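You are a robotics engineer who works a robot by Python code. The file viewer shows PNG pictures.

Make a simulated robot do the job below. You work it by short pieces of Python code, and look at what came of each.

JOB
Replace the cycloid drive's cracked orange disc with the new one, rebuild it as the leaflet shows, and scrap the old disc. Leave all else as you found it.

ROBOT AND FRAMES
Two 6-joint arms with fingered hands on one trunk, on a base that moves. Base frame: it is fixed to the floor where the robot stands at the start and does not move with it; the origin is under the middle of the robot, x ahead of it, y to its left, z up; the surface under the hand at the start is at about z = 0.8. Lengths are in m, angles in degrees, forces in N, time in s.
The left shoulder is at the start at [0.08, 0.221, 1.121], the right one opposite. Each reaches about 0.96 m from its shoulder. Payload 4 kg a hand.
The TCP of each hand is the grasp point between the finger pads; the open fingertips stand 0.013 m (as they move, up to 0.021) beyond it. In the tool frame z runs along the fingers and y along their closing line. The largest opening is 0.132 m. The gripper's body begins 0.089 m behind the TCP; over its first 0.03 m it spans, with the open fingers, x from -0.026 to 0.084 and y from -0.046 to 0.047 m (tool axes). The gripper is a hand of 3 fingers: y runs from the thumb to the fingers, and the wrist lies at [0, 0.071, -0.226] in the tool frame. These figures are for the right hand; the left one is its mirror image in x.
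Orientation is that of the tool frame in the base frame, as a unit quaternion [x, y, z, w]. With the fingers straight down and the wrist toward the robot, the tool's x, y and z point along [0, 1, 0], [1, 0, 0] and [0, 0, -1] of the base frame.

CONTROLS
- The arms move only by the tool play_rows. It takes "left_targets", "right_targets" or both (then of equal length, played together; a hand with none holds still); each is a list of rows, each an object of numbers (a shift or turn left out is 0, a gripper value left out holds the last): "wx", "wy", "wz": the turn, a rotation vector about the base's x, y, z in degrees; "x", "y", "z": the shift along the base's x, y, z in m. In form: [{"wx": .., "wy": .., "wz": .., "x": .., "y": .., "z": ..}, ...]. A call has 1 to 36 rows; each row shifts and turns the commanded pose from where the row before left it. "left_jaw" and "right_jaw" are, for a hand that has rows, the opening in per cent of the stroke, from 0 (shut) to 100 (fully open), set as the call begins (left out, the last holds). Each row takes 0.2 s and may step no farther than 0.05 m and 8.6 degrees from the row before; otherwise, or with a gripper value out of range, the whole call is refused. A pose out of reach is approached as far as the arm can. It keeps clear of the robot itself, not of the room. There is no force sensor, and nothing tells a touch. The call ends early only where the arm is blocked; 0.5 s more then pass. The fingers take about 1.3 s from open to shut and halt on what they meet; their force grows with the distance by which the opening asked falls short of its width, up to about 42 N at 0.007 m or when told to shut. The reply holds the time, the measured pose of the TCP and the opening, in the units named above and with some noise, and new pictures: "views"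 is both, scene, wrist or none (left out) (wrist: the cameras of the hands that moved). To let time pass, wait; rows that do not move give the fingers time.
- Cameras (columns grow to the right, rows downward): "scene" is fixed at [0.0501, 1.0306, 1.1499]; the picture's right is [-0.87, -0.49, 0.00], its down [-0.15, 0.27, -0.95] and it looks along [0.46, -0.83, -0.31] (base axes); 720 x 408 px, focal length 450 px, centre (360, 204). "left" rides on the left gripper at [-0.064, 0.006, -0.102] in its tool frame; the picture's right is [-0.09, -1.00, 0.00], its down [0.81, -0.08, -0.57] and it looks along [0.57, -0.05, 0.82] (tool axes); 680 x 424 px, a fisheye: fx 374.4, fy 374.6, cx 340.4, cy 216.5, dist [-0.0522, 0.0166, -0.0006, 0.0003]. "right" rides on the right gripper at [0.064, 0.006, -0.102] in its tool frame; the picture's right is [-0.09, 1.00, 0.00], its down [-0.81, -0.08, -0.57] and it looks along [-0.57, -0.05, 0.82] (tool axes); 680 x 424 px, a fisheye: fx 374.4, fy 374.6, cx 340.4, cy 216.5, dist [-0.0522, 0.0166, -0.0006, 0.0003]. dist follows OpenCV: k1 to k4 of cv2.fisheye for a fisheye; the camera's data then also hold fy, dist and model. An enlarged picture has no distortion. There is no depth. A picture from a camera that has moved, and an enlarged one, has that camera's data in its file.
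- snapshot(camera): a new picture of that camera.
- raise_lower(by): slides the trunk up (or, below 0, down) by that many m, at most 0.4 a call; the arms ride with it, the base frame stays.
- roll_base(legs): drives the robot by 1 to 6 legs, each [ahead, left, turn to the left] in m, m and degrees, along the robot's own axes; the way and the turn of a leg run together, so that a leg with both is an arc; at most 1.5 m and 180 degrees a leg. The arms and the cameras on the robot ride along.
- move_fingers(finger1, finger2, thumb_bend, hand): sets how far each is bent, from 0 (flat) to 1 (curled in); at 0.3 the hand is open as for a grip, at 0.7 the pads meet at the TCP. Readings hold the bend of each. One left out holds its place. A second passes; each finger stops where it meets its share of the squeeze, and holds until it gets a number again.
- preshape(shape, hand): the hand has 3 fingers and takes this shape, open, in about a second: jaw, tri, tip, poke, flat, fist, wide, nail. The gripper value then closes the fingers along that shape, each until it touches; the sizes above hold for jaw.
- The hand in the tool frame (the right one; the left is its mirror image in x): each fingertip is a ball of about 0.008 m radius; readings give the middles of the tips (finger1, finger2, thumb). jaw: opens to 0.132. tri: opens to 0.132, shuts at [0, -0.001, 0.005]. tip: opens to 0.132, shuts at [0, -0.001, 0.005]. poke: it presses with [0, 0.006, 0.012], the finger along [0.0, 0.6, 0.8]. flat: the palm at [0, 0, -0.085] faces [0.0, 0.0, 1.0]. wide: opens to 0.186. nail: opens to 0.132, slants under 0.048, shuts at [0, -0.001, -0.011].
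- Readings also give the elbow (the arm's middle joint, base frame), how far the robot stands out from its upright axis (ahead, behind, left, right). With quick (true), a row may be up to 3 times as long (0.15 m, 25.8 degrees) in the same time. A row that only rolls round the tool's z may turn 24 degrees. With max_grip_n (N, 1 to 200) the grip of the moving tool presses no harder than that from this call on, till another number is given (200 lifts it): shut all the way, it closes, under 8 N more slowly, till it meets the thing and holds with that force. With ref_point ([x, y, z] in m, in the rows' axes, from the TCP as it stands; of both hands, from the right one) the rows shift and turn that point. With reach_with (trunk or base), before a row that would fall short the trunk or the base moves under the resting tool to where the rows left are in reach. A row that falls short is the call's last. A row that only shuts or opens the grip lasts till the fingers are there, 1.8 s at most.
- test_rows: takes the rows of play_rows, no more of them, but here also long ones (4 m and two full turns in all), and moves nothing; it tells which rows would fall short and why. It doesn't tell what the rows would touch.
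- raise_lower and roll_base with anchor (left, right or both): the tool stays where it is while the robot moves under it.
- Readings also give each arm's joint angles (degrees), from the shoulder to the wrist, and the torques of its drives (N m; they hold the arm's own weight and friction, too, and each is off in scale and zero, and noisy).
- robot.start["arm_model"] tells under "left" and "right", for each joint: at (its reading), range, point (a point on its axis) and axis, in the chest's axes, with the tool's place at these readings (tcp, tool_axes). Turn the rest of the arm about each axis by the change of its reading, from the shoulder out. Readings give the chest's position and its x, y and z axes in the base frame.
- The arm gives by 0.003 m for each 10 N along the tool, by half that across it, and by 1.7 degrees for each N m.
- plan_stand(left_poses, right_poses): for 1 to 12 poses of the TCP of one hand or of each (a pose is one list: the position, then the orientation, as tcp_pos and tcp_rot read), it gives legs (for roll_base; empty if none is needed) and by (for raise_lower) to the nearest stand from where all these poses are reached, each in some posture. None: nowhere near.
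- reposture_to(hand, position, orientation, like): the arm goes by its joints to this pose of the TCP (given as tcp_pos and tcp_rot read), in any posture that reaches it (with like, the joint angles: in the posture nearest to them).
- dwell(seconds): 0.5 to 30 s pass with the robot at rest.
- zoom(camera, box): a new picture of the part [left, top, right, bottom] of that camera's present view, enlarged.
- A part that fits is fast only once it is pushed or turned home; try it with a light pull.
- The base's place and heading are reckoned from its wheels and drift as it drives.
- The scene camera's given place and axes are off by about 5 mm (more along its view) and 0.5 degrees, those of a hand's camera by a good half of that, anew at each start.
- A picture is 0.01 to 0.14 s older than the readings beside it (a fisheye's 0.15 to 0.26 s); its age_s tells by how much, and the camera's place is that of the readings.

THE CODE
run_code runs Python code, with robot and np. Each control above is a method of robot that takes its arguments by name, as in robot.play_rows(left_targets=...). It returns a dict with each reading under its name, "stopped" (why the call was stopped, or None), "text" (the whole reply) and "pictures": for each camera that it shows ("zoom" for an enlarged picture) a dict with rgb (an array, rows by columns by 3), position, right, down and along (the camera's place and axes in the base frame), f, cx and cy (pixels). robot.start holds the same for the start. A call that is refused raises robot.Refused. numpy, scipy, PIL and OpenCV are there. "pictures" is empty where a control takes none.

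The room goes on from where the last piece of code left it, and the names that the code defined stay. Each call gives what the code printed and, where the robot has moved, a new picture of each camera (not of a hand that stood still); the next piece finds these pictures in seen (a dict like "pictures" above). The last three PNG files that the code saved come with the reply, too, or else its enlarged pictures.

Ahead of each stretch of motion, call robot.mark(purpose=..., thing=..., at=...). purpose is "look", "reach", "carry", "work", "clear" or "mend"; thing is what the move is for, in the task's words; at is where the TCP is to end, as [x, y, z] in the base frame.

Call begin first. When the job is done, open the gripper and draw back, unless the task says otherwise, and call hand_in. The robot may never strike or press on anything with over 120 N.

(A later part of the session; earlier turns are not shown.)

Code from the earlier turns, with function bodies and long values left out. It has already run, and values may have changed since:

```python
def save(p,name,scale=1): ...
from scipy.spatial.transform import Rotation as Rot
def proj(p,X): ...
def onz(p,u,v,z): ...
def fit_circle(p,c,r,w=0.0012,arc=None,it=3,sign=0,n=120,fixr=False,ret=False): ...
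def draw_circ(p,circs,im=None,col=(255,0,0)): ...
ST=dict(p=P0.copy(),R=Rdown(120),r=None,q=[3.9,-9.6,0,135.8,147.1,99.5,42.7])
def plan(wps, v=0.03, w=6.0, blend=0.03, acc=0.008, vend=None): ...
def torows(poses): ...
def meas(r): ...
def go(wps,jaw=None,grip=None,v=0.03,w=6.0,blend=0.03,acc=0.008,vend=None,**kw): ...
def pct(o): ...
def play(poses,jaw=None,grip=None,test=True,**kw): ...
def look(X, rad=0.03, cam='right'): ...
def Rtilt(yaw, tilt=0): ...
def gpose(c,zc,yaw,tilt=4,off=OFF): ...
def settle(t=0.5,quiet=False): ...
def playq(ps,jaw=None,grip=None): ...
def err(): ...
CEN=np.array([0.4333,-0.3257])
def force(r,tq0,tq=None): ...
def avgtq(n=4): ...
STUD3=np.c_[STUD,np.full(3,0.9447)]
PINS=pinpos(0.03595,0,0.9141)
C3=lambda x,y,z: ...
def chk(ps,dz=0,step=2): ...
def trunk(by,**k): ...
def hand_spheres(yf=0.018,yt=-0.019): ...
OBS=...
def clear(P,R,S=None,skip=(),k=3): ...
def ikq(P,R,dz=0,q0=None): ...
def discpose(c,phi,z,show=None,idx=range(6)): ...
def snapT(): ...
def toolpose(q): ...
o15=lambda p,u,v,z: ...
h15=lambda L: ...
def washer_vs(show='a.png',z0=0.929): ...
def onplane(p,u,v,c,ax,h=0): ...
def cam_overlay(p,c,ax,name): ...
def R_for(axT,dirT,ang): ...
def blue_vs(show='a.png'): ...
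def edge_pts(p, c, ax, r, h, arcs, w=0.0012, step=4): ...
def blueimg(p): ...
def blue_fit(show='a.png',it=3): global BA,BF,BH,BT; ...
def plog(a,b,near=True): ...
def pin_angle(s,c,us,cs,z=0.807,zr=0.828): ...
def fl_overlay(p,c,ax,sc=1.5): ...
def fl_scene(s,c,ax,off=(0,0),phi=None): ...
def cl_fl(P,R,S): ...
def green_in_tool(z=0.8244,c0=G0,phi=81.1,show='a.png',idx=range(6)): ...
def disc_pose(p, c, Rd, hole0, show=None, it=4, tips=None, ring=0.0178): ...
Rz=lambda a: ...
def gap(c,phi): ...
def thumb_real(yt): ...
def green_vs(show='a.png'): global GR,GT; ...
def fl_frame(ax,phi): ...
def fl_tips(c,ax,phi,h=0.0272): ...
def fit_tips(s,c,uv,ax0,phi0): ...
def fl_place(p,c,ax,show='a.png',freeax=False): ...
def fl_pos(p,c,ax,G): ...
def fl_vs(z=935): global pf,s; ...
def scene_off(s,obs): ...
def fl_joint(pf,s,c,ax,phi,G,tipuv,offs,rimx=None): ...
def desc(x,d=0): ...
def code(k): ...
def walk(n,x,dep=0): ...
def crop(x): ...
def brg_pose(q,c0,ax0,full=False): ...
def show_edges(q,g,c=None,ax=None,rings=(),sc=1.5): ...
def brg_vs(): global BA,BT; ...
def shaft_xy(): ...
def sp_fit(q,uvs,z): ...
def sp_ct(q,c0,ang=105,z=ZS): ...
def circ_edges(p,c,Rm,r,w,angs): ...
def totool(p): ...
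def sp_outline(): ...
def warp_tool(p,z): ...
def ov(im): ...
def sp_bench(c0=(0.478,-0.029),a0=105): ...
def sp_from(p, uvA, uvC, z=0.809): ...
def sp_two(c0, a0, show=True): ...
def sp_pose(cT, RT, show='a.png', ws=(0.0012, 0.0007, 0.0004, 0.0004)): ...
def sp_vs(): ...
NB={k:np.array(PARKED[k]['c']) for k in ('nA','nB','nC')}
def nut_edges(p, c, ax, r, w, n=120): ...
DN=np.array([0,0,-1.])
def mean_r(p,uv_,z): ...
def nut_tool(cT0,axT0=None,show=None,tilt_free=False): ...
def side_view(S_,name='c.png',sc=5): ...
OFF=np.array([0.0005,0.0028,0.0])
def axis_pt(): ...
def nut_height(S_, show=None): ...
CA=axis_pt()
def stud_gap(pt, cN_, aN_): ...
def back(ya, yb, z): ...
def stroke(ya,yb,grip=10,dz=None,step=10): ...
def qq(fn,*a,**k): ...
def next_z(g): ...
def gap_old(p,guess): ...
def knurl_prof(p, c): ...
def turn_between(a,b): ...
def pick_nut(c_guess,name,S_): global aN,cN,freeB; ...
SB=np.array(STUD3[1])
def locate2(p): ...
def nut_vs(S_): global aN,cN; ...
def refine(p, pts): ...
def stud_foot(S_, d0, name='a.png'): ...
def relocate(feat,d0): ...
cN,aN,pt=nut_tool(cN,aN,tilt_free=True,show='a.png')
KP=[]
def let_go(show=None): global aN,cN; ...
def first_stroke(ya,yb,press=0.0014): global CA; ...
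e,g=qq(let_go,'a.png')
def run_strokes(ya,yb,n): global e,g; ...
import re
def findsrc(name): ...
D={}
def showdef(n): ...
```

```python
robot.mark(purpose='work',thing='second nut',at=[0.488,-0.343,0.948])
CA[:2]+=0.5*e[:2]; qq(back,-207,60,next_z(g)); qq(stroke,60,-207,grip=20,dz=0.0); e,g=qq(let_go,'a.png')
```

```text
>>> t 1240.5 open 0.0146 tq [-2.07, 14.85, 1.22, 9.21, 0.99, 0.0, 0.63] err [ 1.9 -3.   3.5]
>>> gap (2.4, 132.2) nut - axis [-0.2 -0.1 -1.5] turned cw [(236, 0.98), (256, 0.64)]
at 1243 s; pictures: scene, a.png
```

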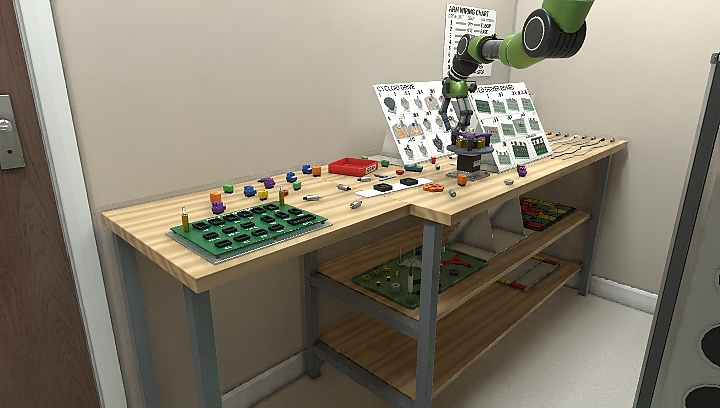

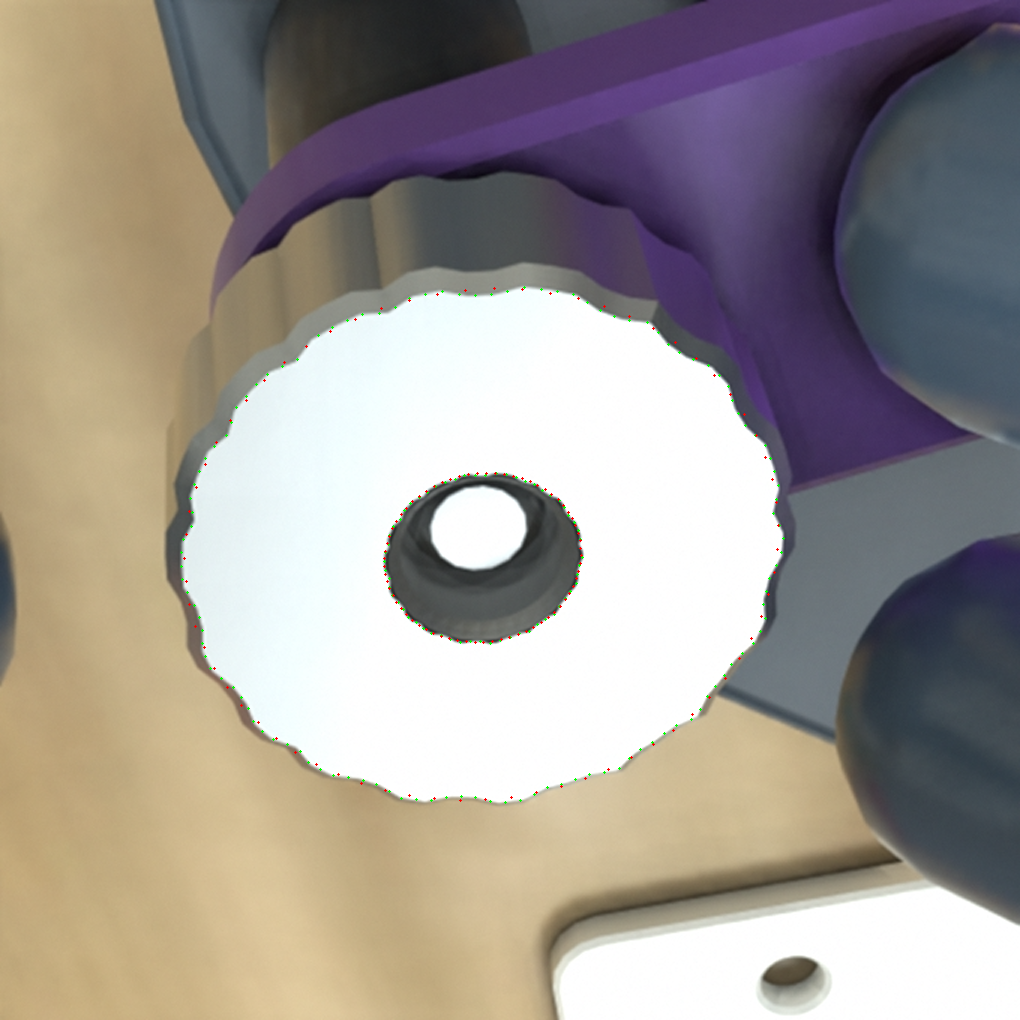

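```python
print(NB['nC'], STUD3[2], ST['r']['chest'] if 'chest' in ST['r'] else [k for k in ST['r'].keys()])
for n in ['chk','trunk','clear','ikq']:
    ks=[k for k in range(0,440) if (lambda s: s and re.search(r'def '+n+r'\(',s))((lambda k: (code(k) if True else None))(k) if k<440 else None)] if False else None
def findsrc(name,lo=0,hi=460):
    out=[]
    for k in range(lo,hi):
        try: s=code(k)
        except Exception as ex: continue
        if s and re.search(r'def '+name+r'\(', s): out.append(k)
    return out
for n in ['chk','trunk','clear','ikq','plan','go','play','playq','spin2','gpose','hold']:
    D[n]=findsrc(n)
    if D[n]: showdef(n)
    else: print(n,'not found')
```

```text
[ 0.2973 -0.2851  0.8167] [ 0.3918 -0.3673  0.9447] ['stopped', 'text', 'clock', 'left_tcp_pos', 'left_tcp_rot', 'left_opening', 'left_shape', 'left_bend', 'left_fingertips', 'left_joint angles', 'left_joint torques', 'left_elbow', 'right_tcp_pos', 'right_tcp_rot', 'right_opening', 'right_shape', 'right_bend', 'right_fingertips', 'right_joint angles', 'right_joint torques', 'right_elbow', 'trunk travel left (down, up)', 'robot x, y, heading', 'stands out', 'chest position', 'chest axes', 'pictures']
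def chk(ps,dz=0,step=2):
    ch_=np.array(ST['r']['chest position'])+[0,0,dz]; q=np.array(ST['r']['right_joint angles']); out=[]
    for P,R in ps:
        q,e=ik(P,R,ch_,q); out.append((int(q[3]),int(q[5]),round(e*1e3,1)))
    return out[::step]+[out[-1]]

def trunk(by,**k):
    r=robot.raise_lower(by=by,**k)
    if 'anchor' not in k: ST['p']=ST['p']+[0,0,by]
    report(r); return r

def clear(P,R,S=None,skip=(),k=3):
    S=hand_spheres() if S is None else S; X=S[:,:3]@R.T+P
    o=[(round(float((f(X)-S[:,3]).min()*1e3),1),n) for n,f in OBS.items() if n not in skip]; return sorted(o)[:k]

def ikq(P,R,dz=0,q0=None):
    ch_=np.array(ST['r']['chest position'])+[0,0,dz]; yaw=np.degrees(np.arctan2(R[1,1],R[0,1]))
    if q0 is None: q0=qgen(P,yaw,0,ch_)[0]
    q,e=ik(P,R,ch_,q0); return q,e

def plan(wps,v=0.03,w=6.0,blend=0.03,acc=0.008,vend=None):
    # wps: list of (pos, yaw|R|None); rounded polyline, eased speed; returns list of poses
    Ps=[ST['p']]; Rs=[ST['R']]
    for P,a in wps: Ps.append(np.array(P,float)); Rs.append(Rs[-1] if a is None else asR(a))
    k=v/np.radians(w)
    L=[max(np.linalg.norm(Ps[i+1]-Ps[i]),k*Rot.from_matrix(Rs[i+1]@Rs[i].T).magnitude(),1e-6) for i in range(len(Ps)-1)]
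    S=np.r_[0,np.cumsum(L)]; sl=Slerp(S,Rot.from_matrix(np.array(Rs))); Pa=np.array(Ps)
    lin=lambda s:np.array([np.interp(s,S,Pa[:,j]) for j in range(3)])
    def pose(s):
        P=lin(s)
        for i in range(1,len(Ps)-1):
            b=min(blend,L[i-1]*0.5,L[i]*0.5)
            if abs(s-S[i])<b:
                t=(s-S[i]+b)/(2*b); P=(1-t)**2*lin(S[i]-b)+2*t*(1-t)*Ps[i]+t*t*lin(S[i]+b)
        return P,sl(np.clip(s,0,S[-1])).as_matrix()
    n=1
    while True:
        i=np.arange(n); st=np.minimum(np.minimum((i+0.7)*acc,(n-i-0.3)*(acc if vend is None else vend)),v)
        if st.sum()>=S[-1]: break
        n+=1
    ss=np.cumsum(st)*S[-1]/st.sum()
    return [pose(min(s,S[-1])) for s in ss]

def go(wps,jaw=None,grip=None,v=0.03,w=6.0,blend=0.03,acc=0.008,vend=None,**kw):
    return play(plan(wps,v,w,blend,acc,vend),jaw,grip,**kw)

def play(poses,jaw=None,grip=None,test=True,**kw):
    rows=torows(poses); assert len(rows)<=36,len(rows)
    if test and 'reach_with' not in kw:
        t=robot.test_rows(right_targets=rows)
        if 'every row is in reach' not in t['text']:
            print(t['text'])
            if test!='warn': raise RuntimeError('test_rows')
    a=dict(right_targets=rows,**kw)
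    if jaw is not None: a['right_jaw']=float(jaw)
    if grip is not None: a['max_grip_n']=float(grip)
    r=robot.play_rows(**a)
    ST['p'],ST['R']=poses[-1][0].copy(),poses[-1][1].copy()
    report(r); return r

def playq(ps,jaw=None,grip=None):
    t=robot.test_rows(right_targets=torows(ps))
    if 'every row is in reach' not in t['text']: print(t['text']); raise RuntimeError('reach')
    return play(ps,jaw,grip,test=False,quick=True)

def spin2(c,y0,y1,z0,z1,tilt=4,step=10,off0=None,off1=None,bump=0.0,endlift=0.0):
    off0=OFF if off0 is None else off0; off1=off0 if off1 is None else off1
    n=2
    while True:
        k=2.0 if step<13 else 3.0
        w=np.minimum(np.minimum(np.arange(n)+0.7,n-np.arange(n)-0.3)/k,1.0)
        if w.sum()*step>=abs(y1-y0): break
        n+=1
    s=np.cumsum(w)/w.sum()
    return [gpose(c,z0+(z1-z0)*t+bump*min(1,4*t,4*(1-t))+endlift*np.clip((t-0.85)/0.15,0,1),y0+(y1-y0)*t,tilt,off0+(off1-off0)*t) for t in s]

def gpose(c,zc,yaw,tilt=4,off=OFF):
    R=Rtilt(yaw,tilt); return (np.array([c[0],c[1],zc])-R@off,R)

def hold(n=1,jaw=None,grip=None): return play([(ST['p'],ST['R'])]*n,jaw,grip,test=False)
at 1243 s; pictures: none, as the robot has not moved
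```

```python
print(ST['r']['chest position'],ST['r']['trunk travel left (down, up)'],ST['r']['robot x, y, heading'],list(OBS.keys()))
SC=np.array(STUD3[2])
for dz in (0,0.02,0.042):
    for yaw in (108,100,120):
        P,R=gpose(NB['nC'],0.817,yaw,off=OFF); q,e_=ikq(P,R,dz); print(dz,yaw,q.round(0),round(e_*1e3,1))
    out=[]
    for yaw in range(110,-219,-41):
        P,R=gpose(SC,0.948,yaw,off=OFF); q,e_=ikq(P,R,dz); out.append((yaw,int(q[3]),int(q[5]),int(q[6]),round(e_*1e3,1)))
    print(out)
S=hand_spheres(0.019+0.008,-0.019-0.008) if False else None
import inspect
D['hand_spheres']=findsrc('hand_spheres'); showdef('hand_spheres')
```

```text
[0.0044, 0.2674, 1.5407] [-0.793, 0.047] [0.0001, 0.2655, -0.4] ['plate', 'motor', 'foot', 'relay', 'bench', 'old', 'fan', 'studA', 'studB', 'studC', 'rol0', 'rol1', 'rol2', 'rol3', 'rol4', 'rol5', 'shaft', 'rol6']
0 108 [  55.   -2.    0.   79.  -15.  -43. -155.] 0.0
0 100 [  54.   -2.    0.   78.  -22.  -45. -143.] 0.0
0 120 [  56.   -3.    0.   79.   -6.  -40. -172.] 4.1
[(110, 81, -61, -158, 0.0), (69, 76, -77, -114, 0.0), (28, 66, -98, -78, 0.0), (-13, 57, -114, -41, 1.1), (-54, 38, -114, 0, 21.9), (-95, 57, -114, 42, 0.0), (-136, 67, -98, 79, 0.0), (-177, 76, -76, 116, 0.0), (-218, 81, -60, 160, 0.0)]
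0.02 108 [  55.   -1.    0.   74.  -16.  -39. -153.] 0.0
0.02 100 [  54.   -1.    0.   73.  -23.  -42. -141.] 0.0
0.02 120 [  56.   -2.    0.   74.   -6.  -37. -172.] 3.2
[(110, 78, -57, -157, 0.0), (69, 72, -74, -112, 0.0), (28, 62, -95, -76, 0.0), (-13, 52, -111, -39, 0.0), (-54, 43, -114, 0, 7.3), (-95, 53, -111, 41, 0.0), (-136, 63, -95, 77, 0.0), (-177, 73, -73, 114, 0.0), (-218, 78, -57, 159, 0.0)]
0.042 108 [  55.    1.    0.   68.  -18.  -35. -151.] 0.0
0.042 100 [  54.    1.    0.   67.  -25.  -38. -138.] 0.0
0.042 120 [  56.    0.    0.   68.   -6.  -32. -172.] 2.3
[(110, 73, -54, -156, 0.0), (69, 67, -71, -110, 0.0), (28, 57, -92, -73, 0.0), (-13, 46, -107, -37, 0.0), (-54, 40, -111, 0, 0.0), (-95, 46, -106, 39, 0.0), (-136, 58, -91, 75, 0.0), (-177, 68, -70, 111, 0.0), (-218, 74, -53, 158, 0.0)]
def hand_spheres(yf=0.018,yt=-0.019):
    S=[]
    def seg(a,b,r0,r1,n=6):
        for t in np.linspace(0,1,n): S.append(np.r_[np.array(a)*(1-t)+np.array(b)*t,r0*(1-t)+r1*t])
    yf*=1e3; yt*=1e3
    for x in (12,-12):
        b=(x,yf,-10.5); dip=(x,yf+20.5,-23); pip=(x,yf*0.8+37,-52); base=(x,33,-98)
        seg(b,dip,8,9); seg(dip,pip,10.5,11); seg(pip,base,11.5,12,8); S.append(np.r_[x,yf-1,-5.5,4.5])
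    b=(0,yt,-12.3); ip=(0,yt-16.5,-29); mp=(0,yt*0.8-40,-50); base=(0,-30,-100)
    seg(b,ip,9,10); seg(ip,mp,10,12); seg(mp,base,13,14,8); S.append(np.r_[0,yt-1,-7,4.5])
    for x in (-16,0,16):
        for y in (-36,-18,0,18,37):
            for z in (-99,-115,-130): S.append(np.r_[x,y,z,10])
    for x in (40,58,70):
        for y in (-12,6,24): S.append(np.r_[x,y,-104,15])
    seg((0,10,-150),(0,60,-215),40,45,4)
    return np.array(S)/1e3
at 1243 s; pictures: none, as the robot has not moved
```

```python
robot.mark(purpose='clear',thing='second nut',at=[float(SB[0]),float(SB[1]),0.99])
trunk(0.042)
robot.mark(purpose='reach',thing='third nut',at=[float(NB['nC'][0]),float(NB['nC'][1]),0.817])
z0=axis_pt()[2]; c0=axis_pt()
P1,R1=gpose(np.r_[NB['nC'][:2]+[0.0005,0.0],0],0.839,108,off=OFF)
# one flowing path: roll first, then travel while the roll finishes
N=34; ps=[]
def sm(t): t=np.clip(t,0,1); return t*t*(3-2*t)
wy=np.minimum(np.minimum(np.arange(26)+0.7,(26-np.arange(26)-0.3)*0.35)/3,1.0); sy=np.r_[np.cumsum(wy)/wy.sum(),np.ones(N-26)]
tgt=P1+R1@OFF
for i in range(N):
    yaw=-207+(108+207)*sy[i]
    a=sm((i-9)/15); b=sm((i-18)/(N-1-18))
    c=c0+(tgt-c0)*np.array([a,a,b])
    ps.append(gpose(c,c[2],yaw,off=OFF))
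S=hand_spheres(0.027,-0.028)
print([ (round(np.linalg.norm(ps[i+1][0]-ps[i][0])*1e3),round(np.degrees(Rot.from_matrix(ps[i+1][1]@ps[i][1].T).magnitude()))) for i in range(N-1)])
print([clear(P,R,S,k=1)[0] for P,R in ps[::2]]); print(chk(ps)); print(robot.test_rows(right_targets=torows(ps))['text'])
```

```text
t 1243.8 stop None pos [ 0.492  -0.3442  0.9913] err mm [ 1.5 -0.7  4.9] rot err [ 0.05 -0.01  0.24] open 0.0343 bend [0.6, 0.6, 0.6] 
   q [44.8, 21.2, 0.0, 70.9, 12.9, -58.1, 158.0] tq [0.25, 13.66, 1.4, 8.43, 0.18, 0.53, 0.09] chz 1.5827 
   tips [[0.0119, 0.0242, 0.0055], [-0.012, 0.0253, 0.0054], [0.0006, -0.026, 0.0038]]
[(0, 9), (1, 14), (1, 15), (1, 15), (1, 15), (1, 15), (1, 15), (1, 15), (1, 15), (3, 15), (7, 15), (11, 15), (14, 15), (16, 15), (18, 15), (19, 15), (19, 15), (19, 14), (18, 12), (17, 10), (16, 8), (15, 7), (14, 5), (14, 3), (14, 1), (15, 0), (14, 0), (14, 0), (12, 0), (11, 0), (8, 0), (5, 0), (2, 0)]
[(49.6, 'studB'), (49.2, 'studB'), (48.9, 'studB'), (49.1, 'studB'), (49.6, 'studB'), (48.1, 'studB'), (44.6, 'studB'), (50.8, 'studB'), (49.8, 'studA'), (56.3, 'studA'), (75.8, 'studA'), (79.7, 'studC'), (67.5, 'plate'), (50.9, 'plate'), (40.5, 'plate'), (33.9, 'plate'), (33.4, 'plate')]
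[(69, -58, 0.0), (66, -66, 0.0), (59, -81, 0.0), (49, -95, 0.0), (37, -105, 0.0), (30, -109, 0.0), (40, -114, 0.0), (58, -112, 0.0), (74, -100, 0.0), (88, -85, 0.0), (95, -72, 0.0), (97, -62, 0.0), (94, -55, 0.0), (88, -50, 0.0), (82, -45, 0.0), (77, -41, 0.0), (74, -39, 0.0), (73, -39, 0.0)]
every row is in reach
right fingertips at the last pose, as now bent (base frame): [[0.281, -0.267, 0.84], [0.304, -0.26, 0.84], [0.308, -0.312, 0.837]]
at 1244 s; pictures: scene, right, left
```

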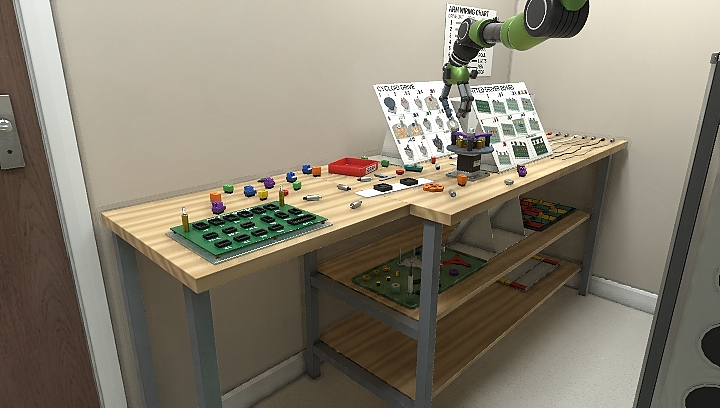

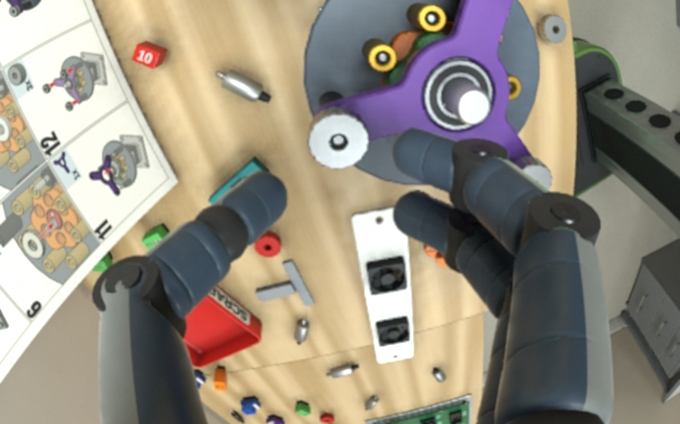

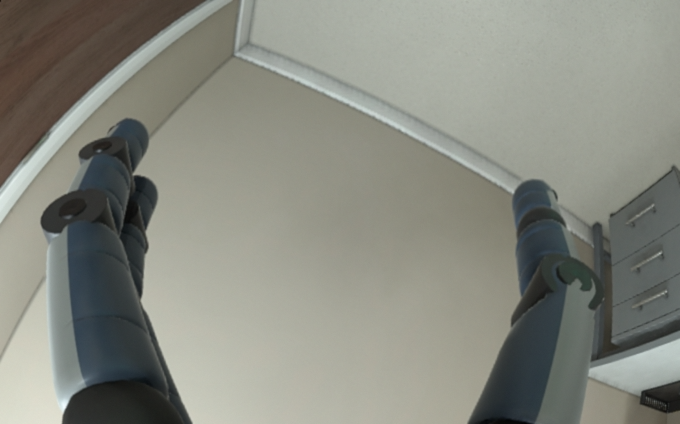

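```python
playq(ps,jaw=pct(0.038)); settle()
q=look(meas(ST['r'])[0]-[0,0,0.024],0.035); save(q,'a.png',1.5)
```

```text
t 1251.0 stop None pos [ 0.3    -0.2871  0.8441] err mm [0.8 0.5 5.3] rot err [-0.4  -0.02  0.42] open 0.0379 bend [0.58, 0.59, 0.59] 
   q [53.7, -1.5, 0.0, 74.9, -16.2, -39.4, -153.2] tq [0.09, 6.55, 1.49, 7.34, -0.21, 0.74, 0.11] chz 1.5823 
   tips [[0.0115, 0.0272, 0.0053], [-0.0116, 0.0277, 0.005], [0.0003, -0.0276, 0.0037]]
t 1251.5 stop None pos [ 0.3    -0.2871  0.8441] err mm [0.8 0.5 5.3] rot err [-0.4  -0.02  0.42] open 0.0379 bend [0.58, 0.59, 0.59] 
   q [53.7, -1.5, 0.0, 74.9, -16.2, -39.4, -153.2] tq [-0.21, 5.95, 1.31, 7.35, -0.11, 0.6, 0.1] chz 1.5823 
   tips [[0.0115, 0.0272, 0.0053], [-0.0116, 0.0277, 0.005], [0.0003, -0.0276, 0.0037]]
at 1251 s; pictures: scene, right, a.png
```

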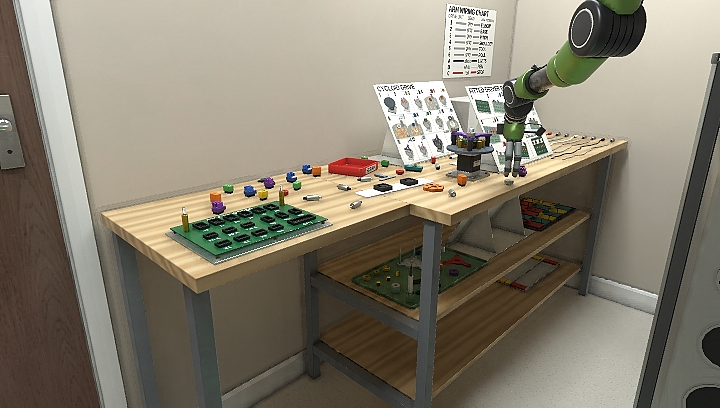

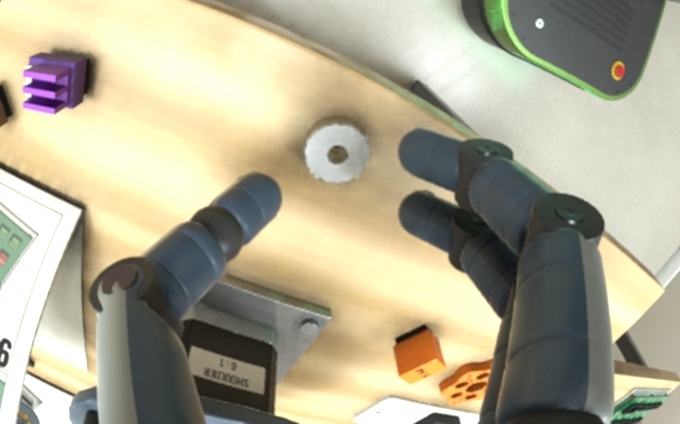

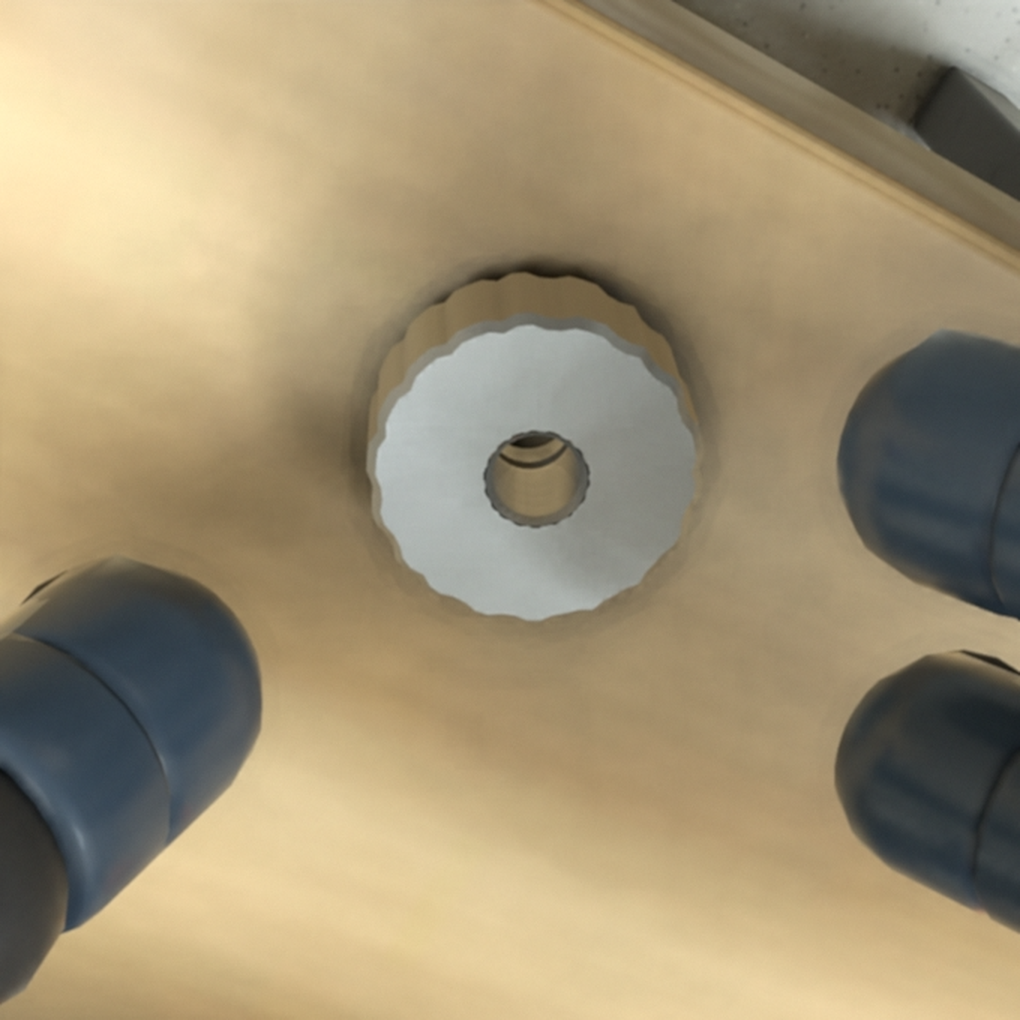

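```python
P,R=toolpose(q); P0,R0=meas(ST['r']); cg=P0+R0@(R.T@(onz(q,537/1.5,478/1.5,0.8160)-P)); print(cg)
qq(pick_nut,cg,'third nut',SC); print(cN,aN,err())
```

```text
[ 0.2966 -0.2866  0.8185]
>>> shift [ -1.   -1.4 -26.7]
>>> [-0.6  0.3  3.9]
>>> [-0.   0.   3.9] 0.0173
[0.0007 0.0026 0.0011] [-0.0198 -0.0737  0.9971] [ 0.0005 -0.0013  0.0026]
at 1258 s; pictures: scene, right, a.png
```

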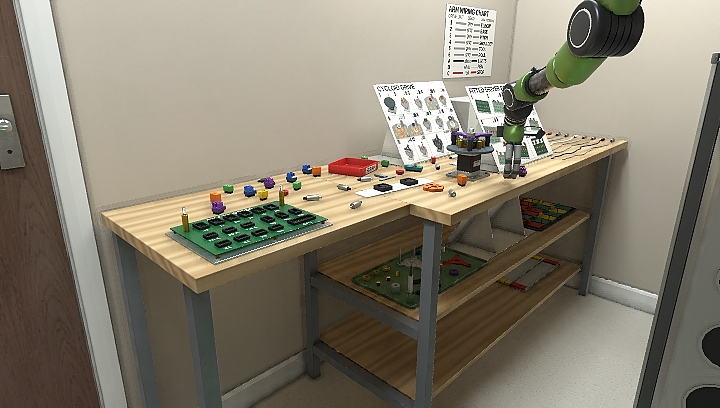

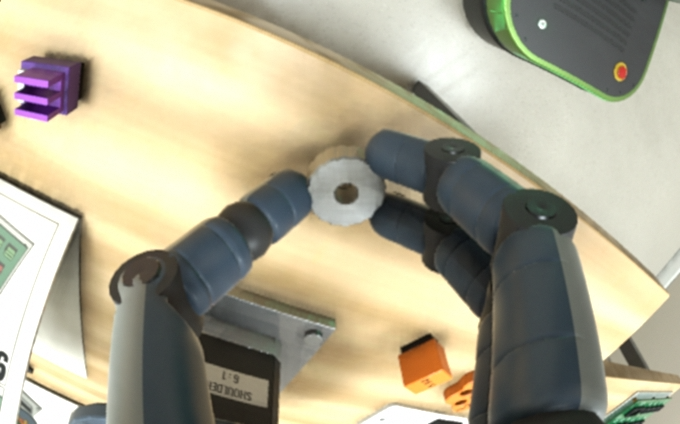

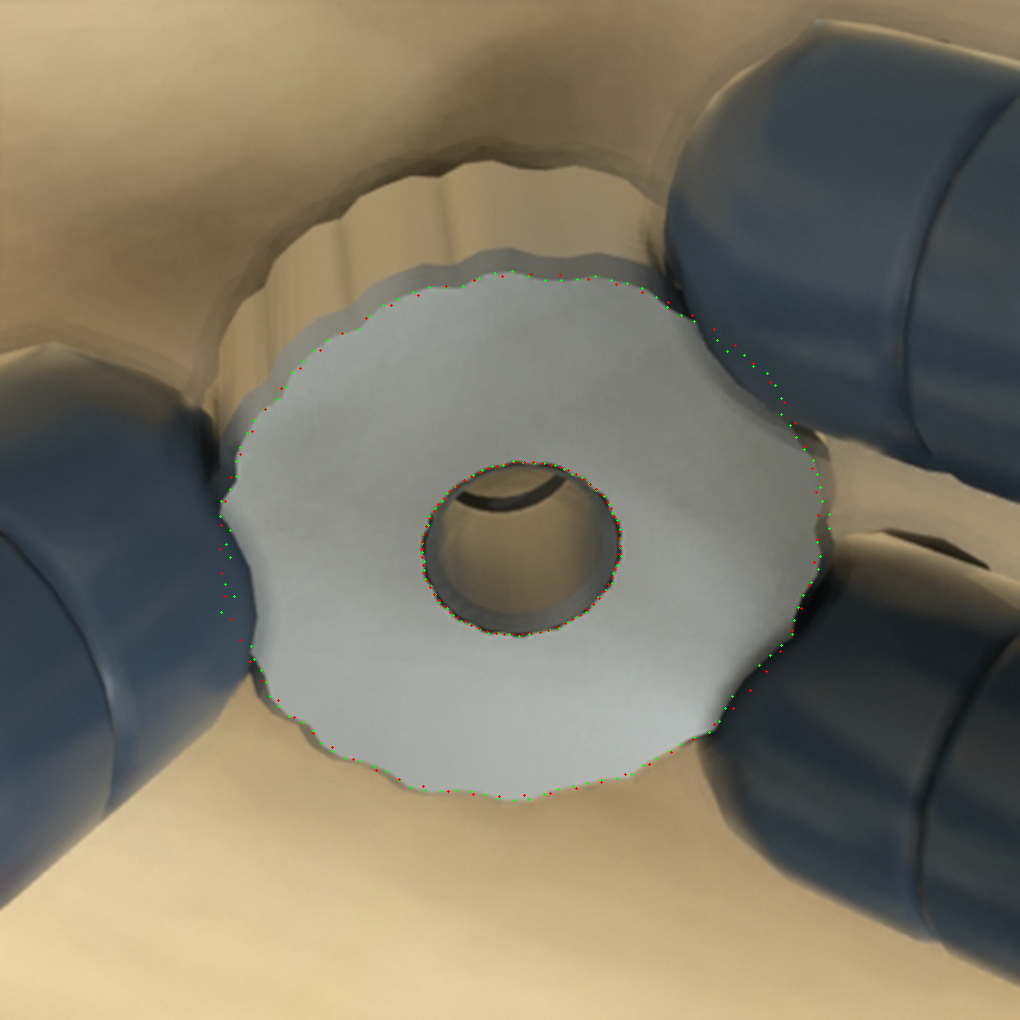

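```python
Rn=Rtilt(110,4)
e0=err()
tg=np.r_[SC[:2],0.9635]-Rn@cN+[-0.0012,-0.0004,0]-e0*[1,0.7,1]
P=ST['p'].copy()
ps=plan([(np.r_[P[:2]+[0.012,-0.008],0.987],Rn),(np.r_[tg[:2],0.987],Rn),(tg,Rn)],v=0.03,acc=0.007,vend=0.004,blend=0.035)
S=hand_spheres(0.017,-0.017)
print(len(ps),chk(ps),[clear(P_,R_,S,k=1)[0] for P_,R_ in ps[::2]])
qq(play,ps); qq(settle); print(err())
cN,aN,_=nut_tool(cN,aN,tilt_free=True)
p=look(C3(0,0,930),0.07); save(p,'a.png',1.5)
side_view(SC)
```

```text
16 [(72, -38, 0.0), (79, -43, 0.0), (89, -52, 0.0), (98, -60, 0.0), (95, -63, 0.0), (86, -61, 0.0), (80, -59, 0.0), (77, -57, 0.0), (76, -56, 0.0)] [(35.5, 'plate'), (36.5, 'plate'), (54.6, 'plate'), (79.3, 'studC'), (65.0, 'studC'), (44.5, 'studC'), (39.5, 'studC'), (25.7, 'studC')]
[-0.      0.      0.0036]
nut in tool [0.69 2.5  1.01] axis [-0.025 -0.089  0.996] in base [ 0.031 -0.012 -0.999] rms 0.10
mm per px 0.040646895800371396 right [-0.87 -0.49  0.  ]
at 1263 s; pictures: scene, right, a.png, c.png
```

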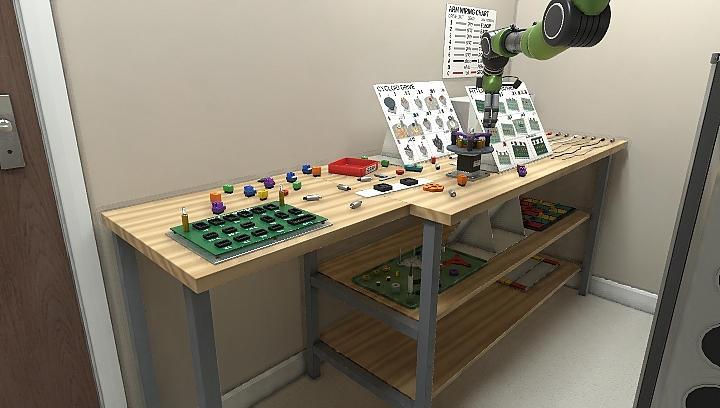

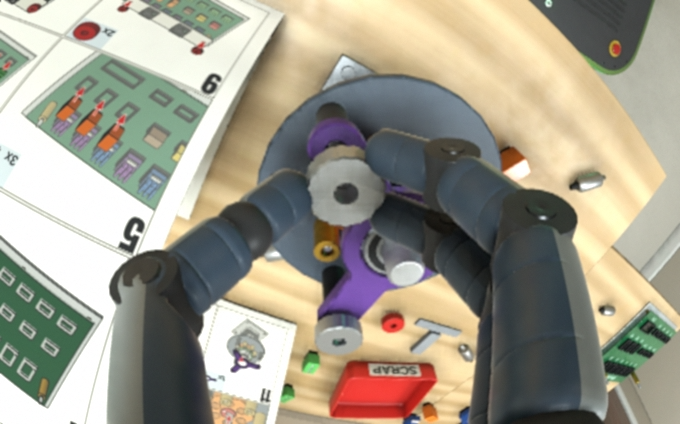

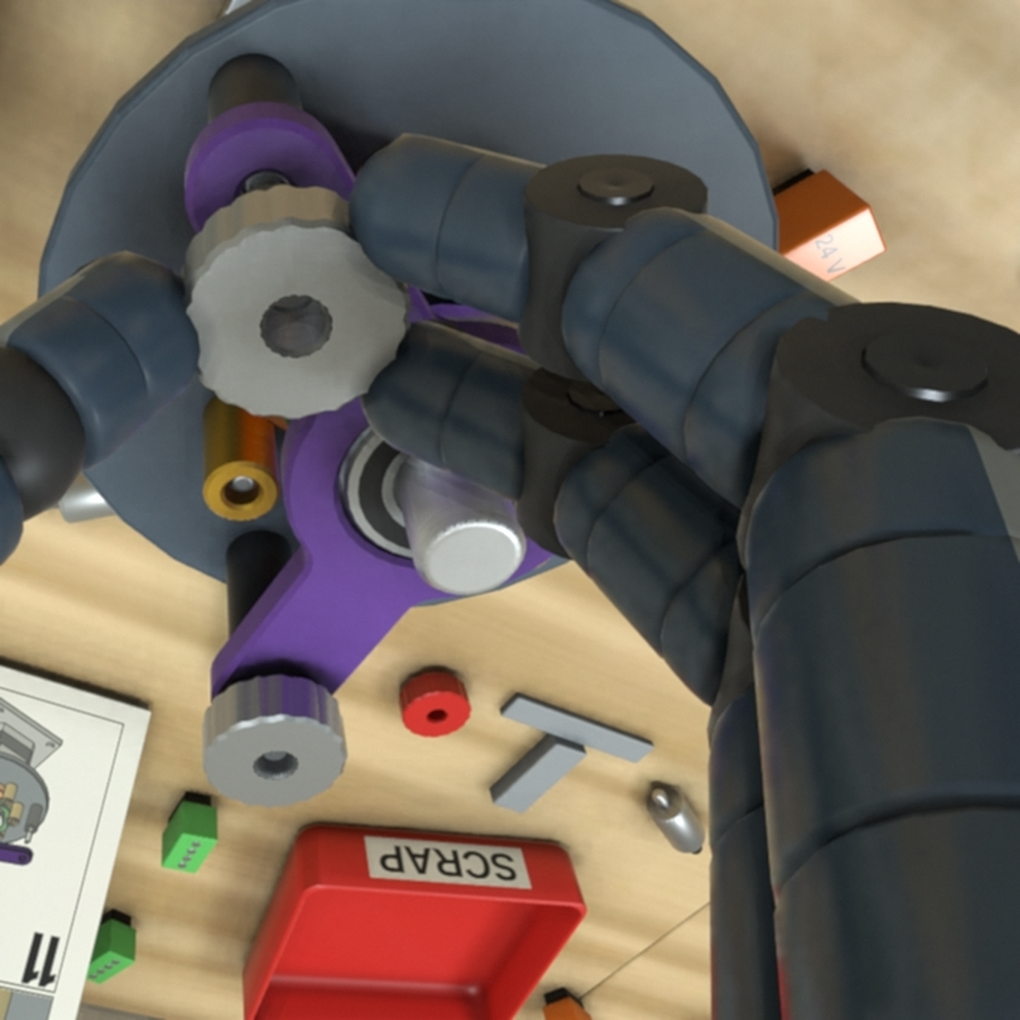

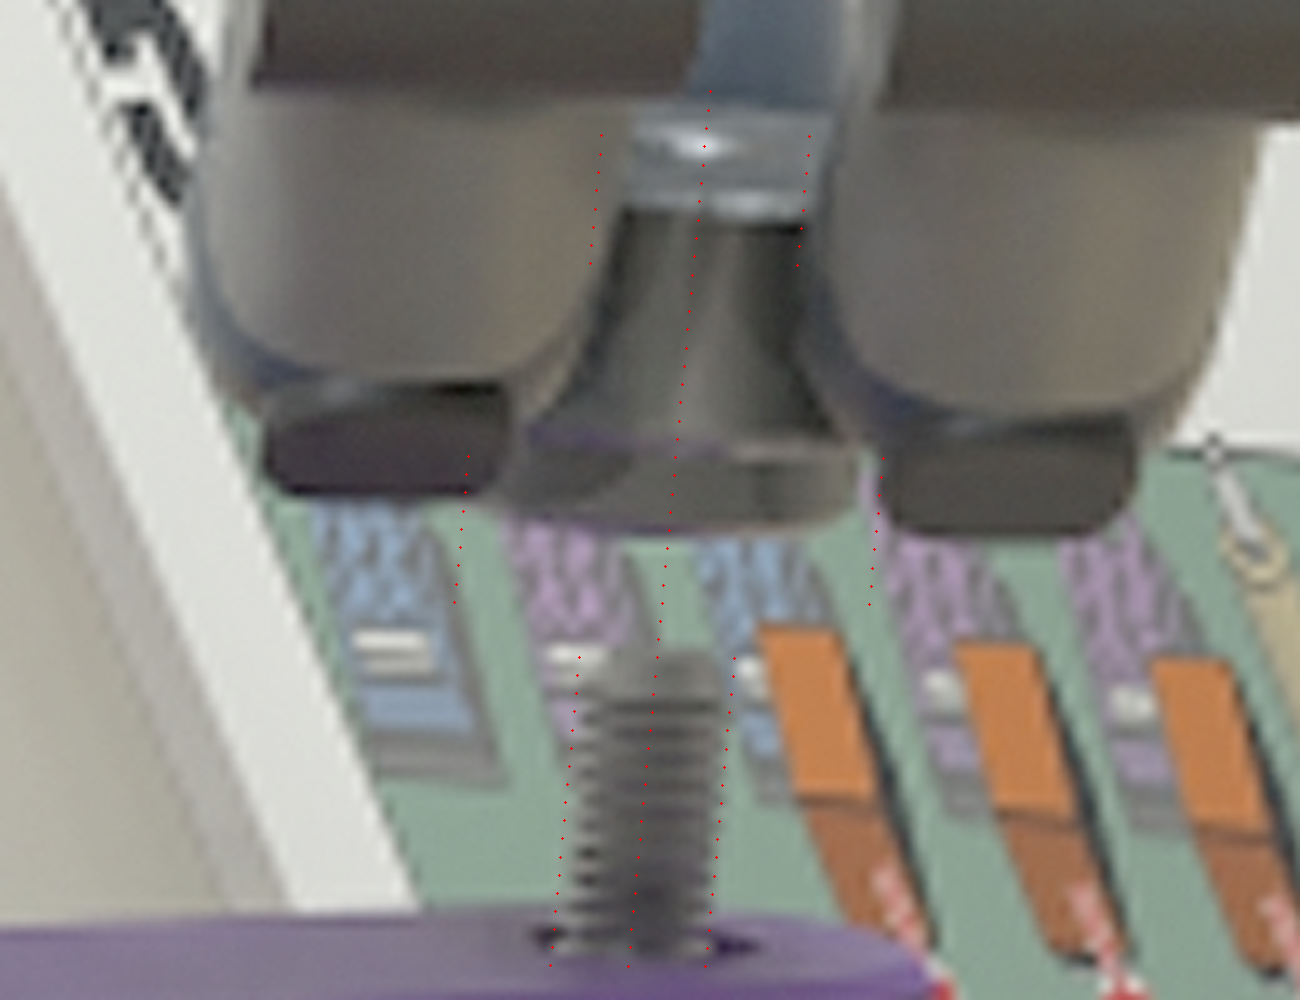

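```python
e_=stud_foot(SC,np.array([-0.0012,-0.0004,0.001]))
uvp=[(i,(proj(p,np.array(PINS[i]))[0]*1.5).round(0)) for i in range(7)]; print(uvp,(proj(p,np.array(STUD3[1]))[0]*1.5).round(0),(proj(p,np.r_[CEN,0.9502])[0]*1.5).round(0))
```

```text
nut - hole [ 1.13  1.86 16.31] in tool [-1.7   1.36  0.09] 0.82
[(0, array([418., 241.])), (1, array([592., 286.])), (2, array([626., 424.])), (3, array([522., 538.])), (4, array([364., 563.])), (5, array([246., 484.])), (6, array([257., 340.]))] [278. 754.] [476. 562.]
at 1263 s; pictures: a.png
```

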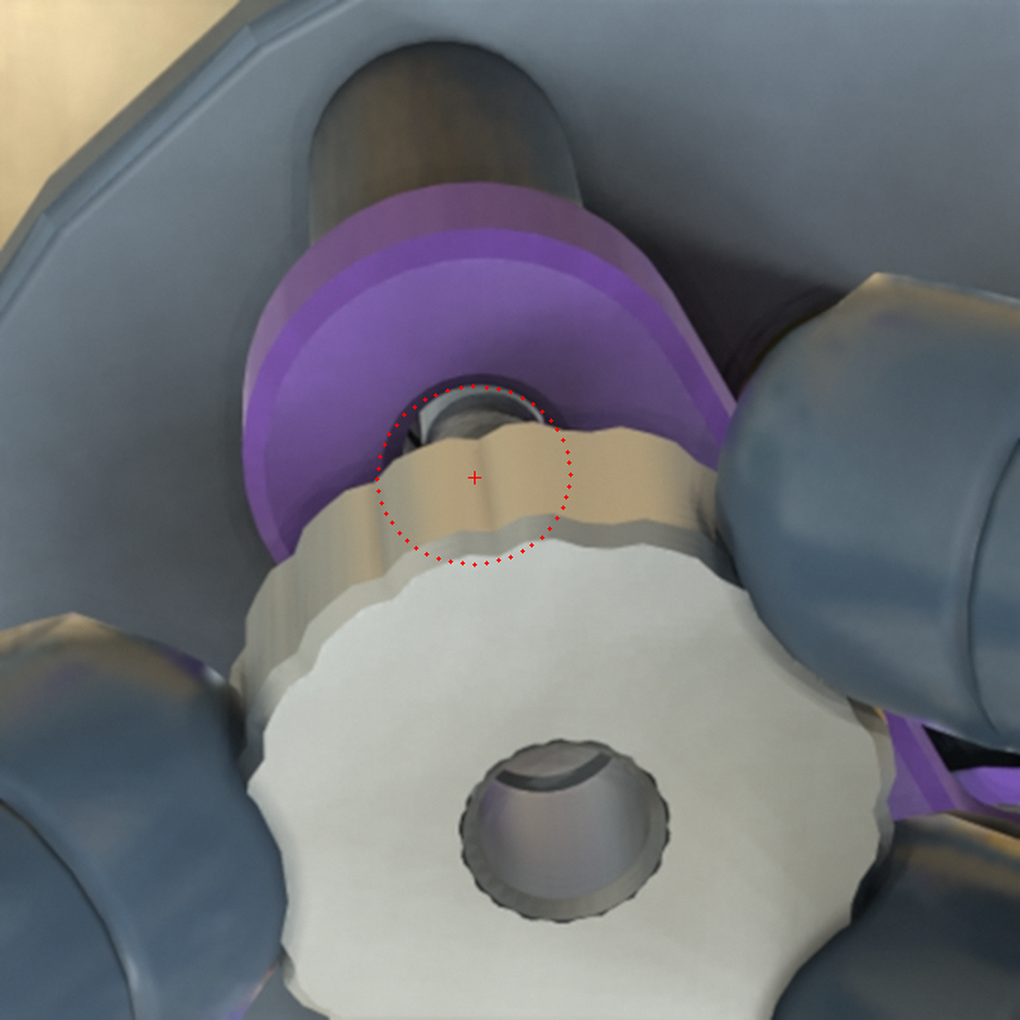

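```python
P,R=toolpose(p)
c5=fit_circle(p,onz(p,243/1.5,485/1.5,PINS[5][2]+0.0),0.0013,w=0.0008,it=4,sign=-1); print('pin5',((c5[0]-PINS[5])*1e3).round(2),c5[1],c5[2])
cB=fit_circle(p,onz(p,276/1.5,762/1.5,0.9471),0.00404,w=0.0008,it=4); print('nutB',((cB[0]-SB)*1e3).round(2),cB[1],cB[2])
x=refine(p,[(PINS[5],(243,485),0.0013),(np.r_[SB[:2],0.9471],(276,762),0.00404)]) if False else None
# rays -> offset with z free
obs=[(np.array(PINS[5]),proj(p,c5[0])[0]),(np.r_[SB[:2],0.9471],proj(p,cB[0])[0])]
q=look(SC-[0.001,0,0.006],0.022); P2,R2=toolpose(q); az=np.degrees(np.arctan2(*(q['position']-SC)[1::-1]))
cb=fit_circle(q,onz(q,480/1.5,470/1.5,0.933),0.0107,w=0.0008,arc=[(az+180-100,az+180+60)],it=4); print('boss',((P+R@(R2.T@(cb[0]-P2))-SC)*1e3).round(2),cb[1],cb[2])
save(draw_circ(q,[(cb[0],cb[1])]),'a.png',1.5)
b=P+R@(cN+aN*0.0135); b2=P+R@(cN+R.T@DN*0.0135)
print('nut bottom',((b-SC)*1e3).round(2),((b2-SC)*1e3).round(2),'tool y dir',R[:,1].round(2))
```

```text
pin5 [-0.19 -0.68  0.  ] 0.0018102152488278407 0.8333333333333334
nutB [-0.09 -0.82  2.4 ] 0.004032789705990631 0.9583333333333334
boss [ -1.48  -1.04 -11.7 ] 0.011258898909445298 0.6415094339622641
nut bottom [0.34 0.34 5.61] [-0.12  0.54  5.6 ] tool y dir [-0.34  0.94  0.06]
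at 1263 s; pictures: a.png
```

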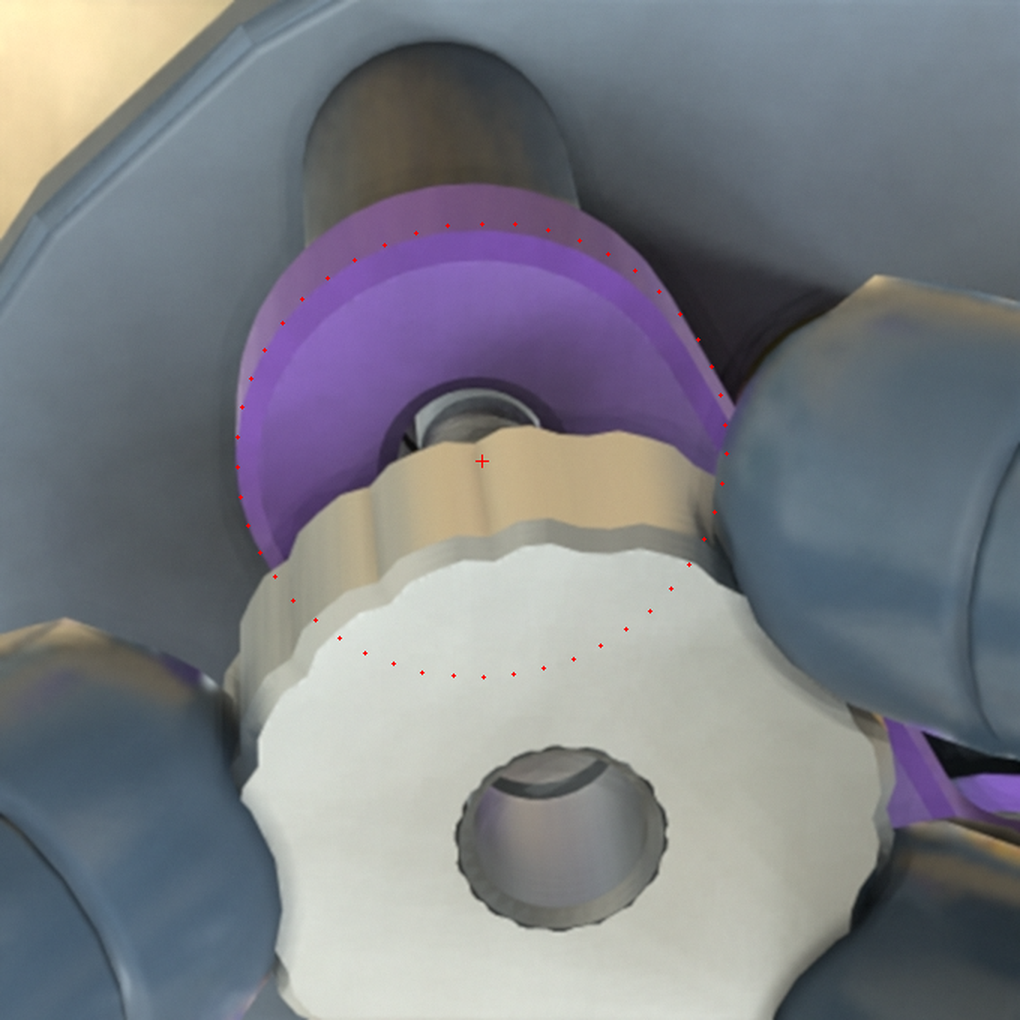

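```python
freeD=avgtq(2)
qq(go,[(ST['p']+[0.0005,-0.001,-0.0035],None),(ST['p']+[0.0005,-0.001,-0.0122],None)],v=0.0025,acc=0.0015,blend=0.001); qq(settle); print(force(ST['r'],freeD),err())
cN,aN,pt=nut_tool(cN,aN,tilt_free=True,show='a.png'); g=stud_gap(pt,cN,aN); print(g)
side_view(SC)
```

```text
(array([-0.1,  1. ,  8.2]), array([-0.03,  0.48, -0.2 , -0.02, -0.02,  0.02])) [0.0017 0.0006 0.0079]
nut in tool [ 0.28  2.39 -0.96] axis [ 0.051 -0.061  0.997] in base [-0.047 -0.016 -0.999] rms 0.10
(7.95, 6.4)
mm per px 0.040646895800371396 right [-0.87 -0.49  0.  ]
at 1266 s; pictures: scene, right, a.png, c.png
```

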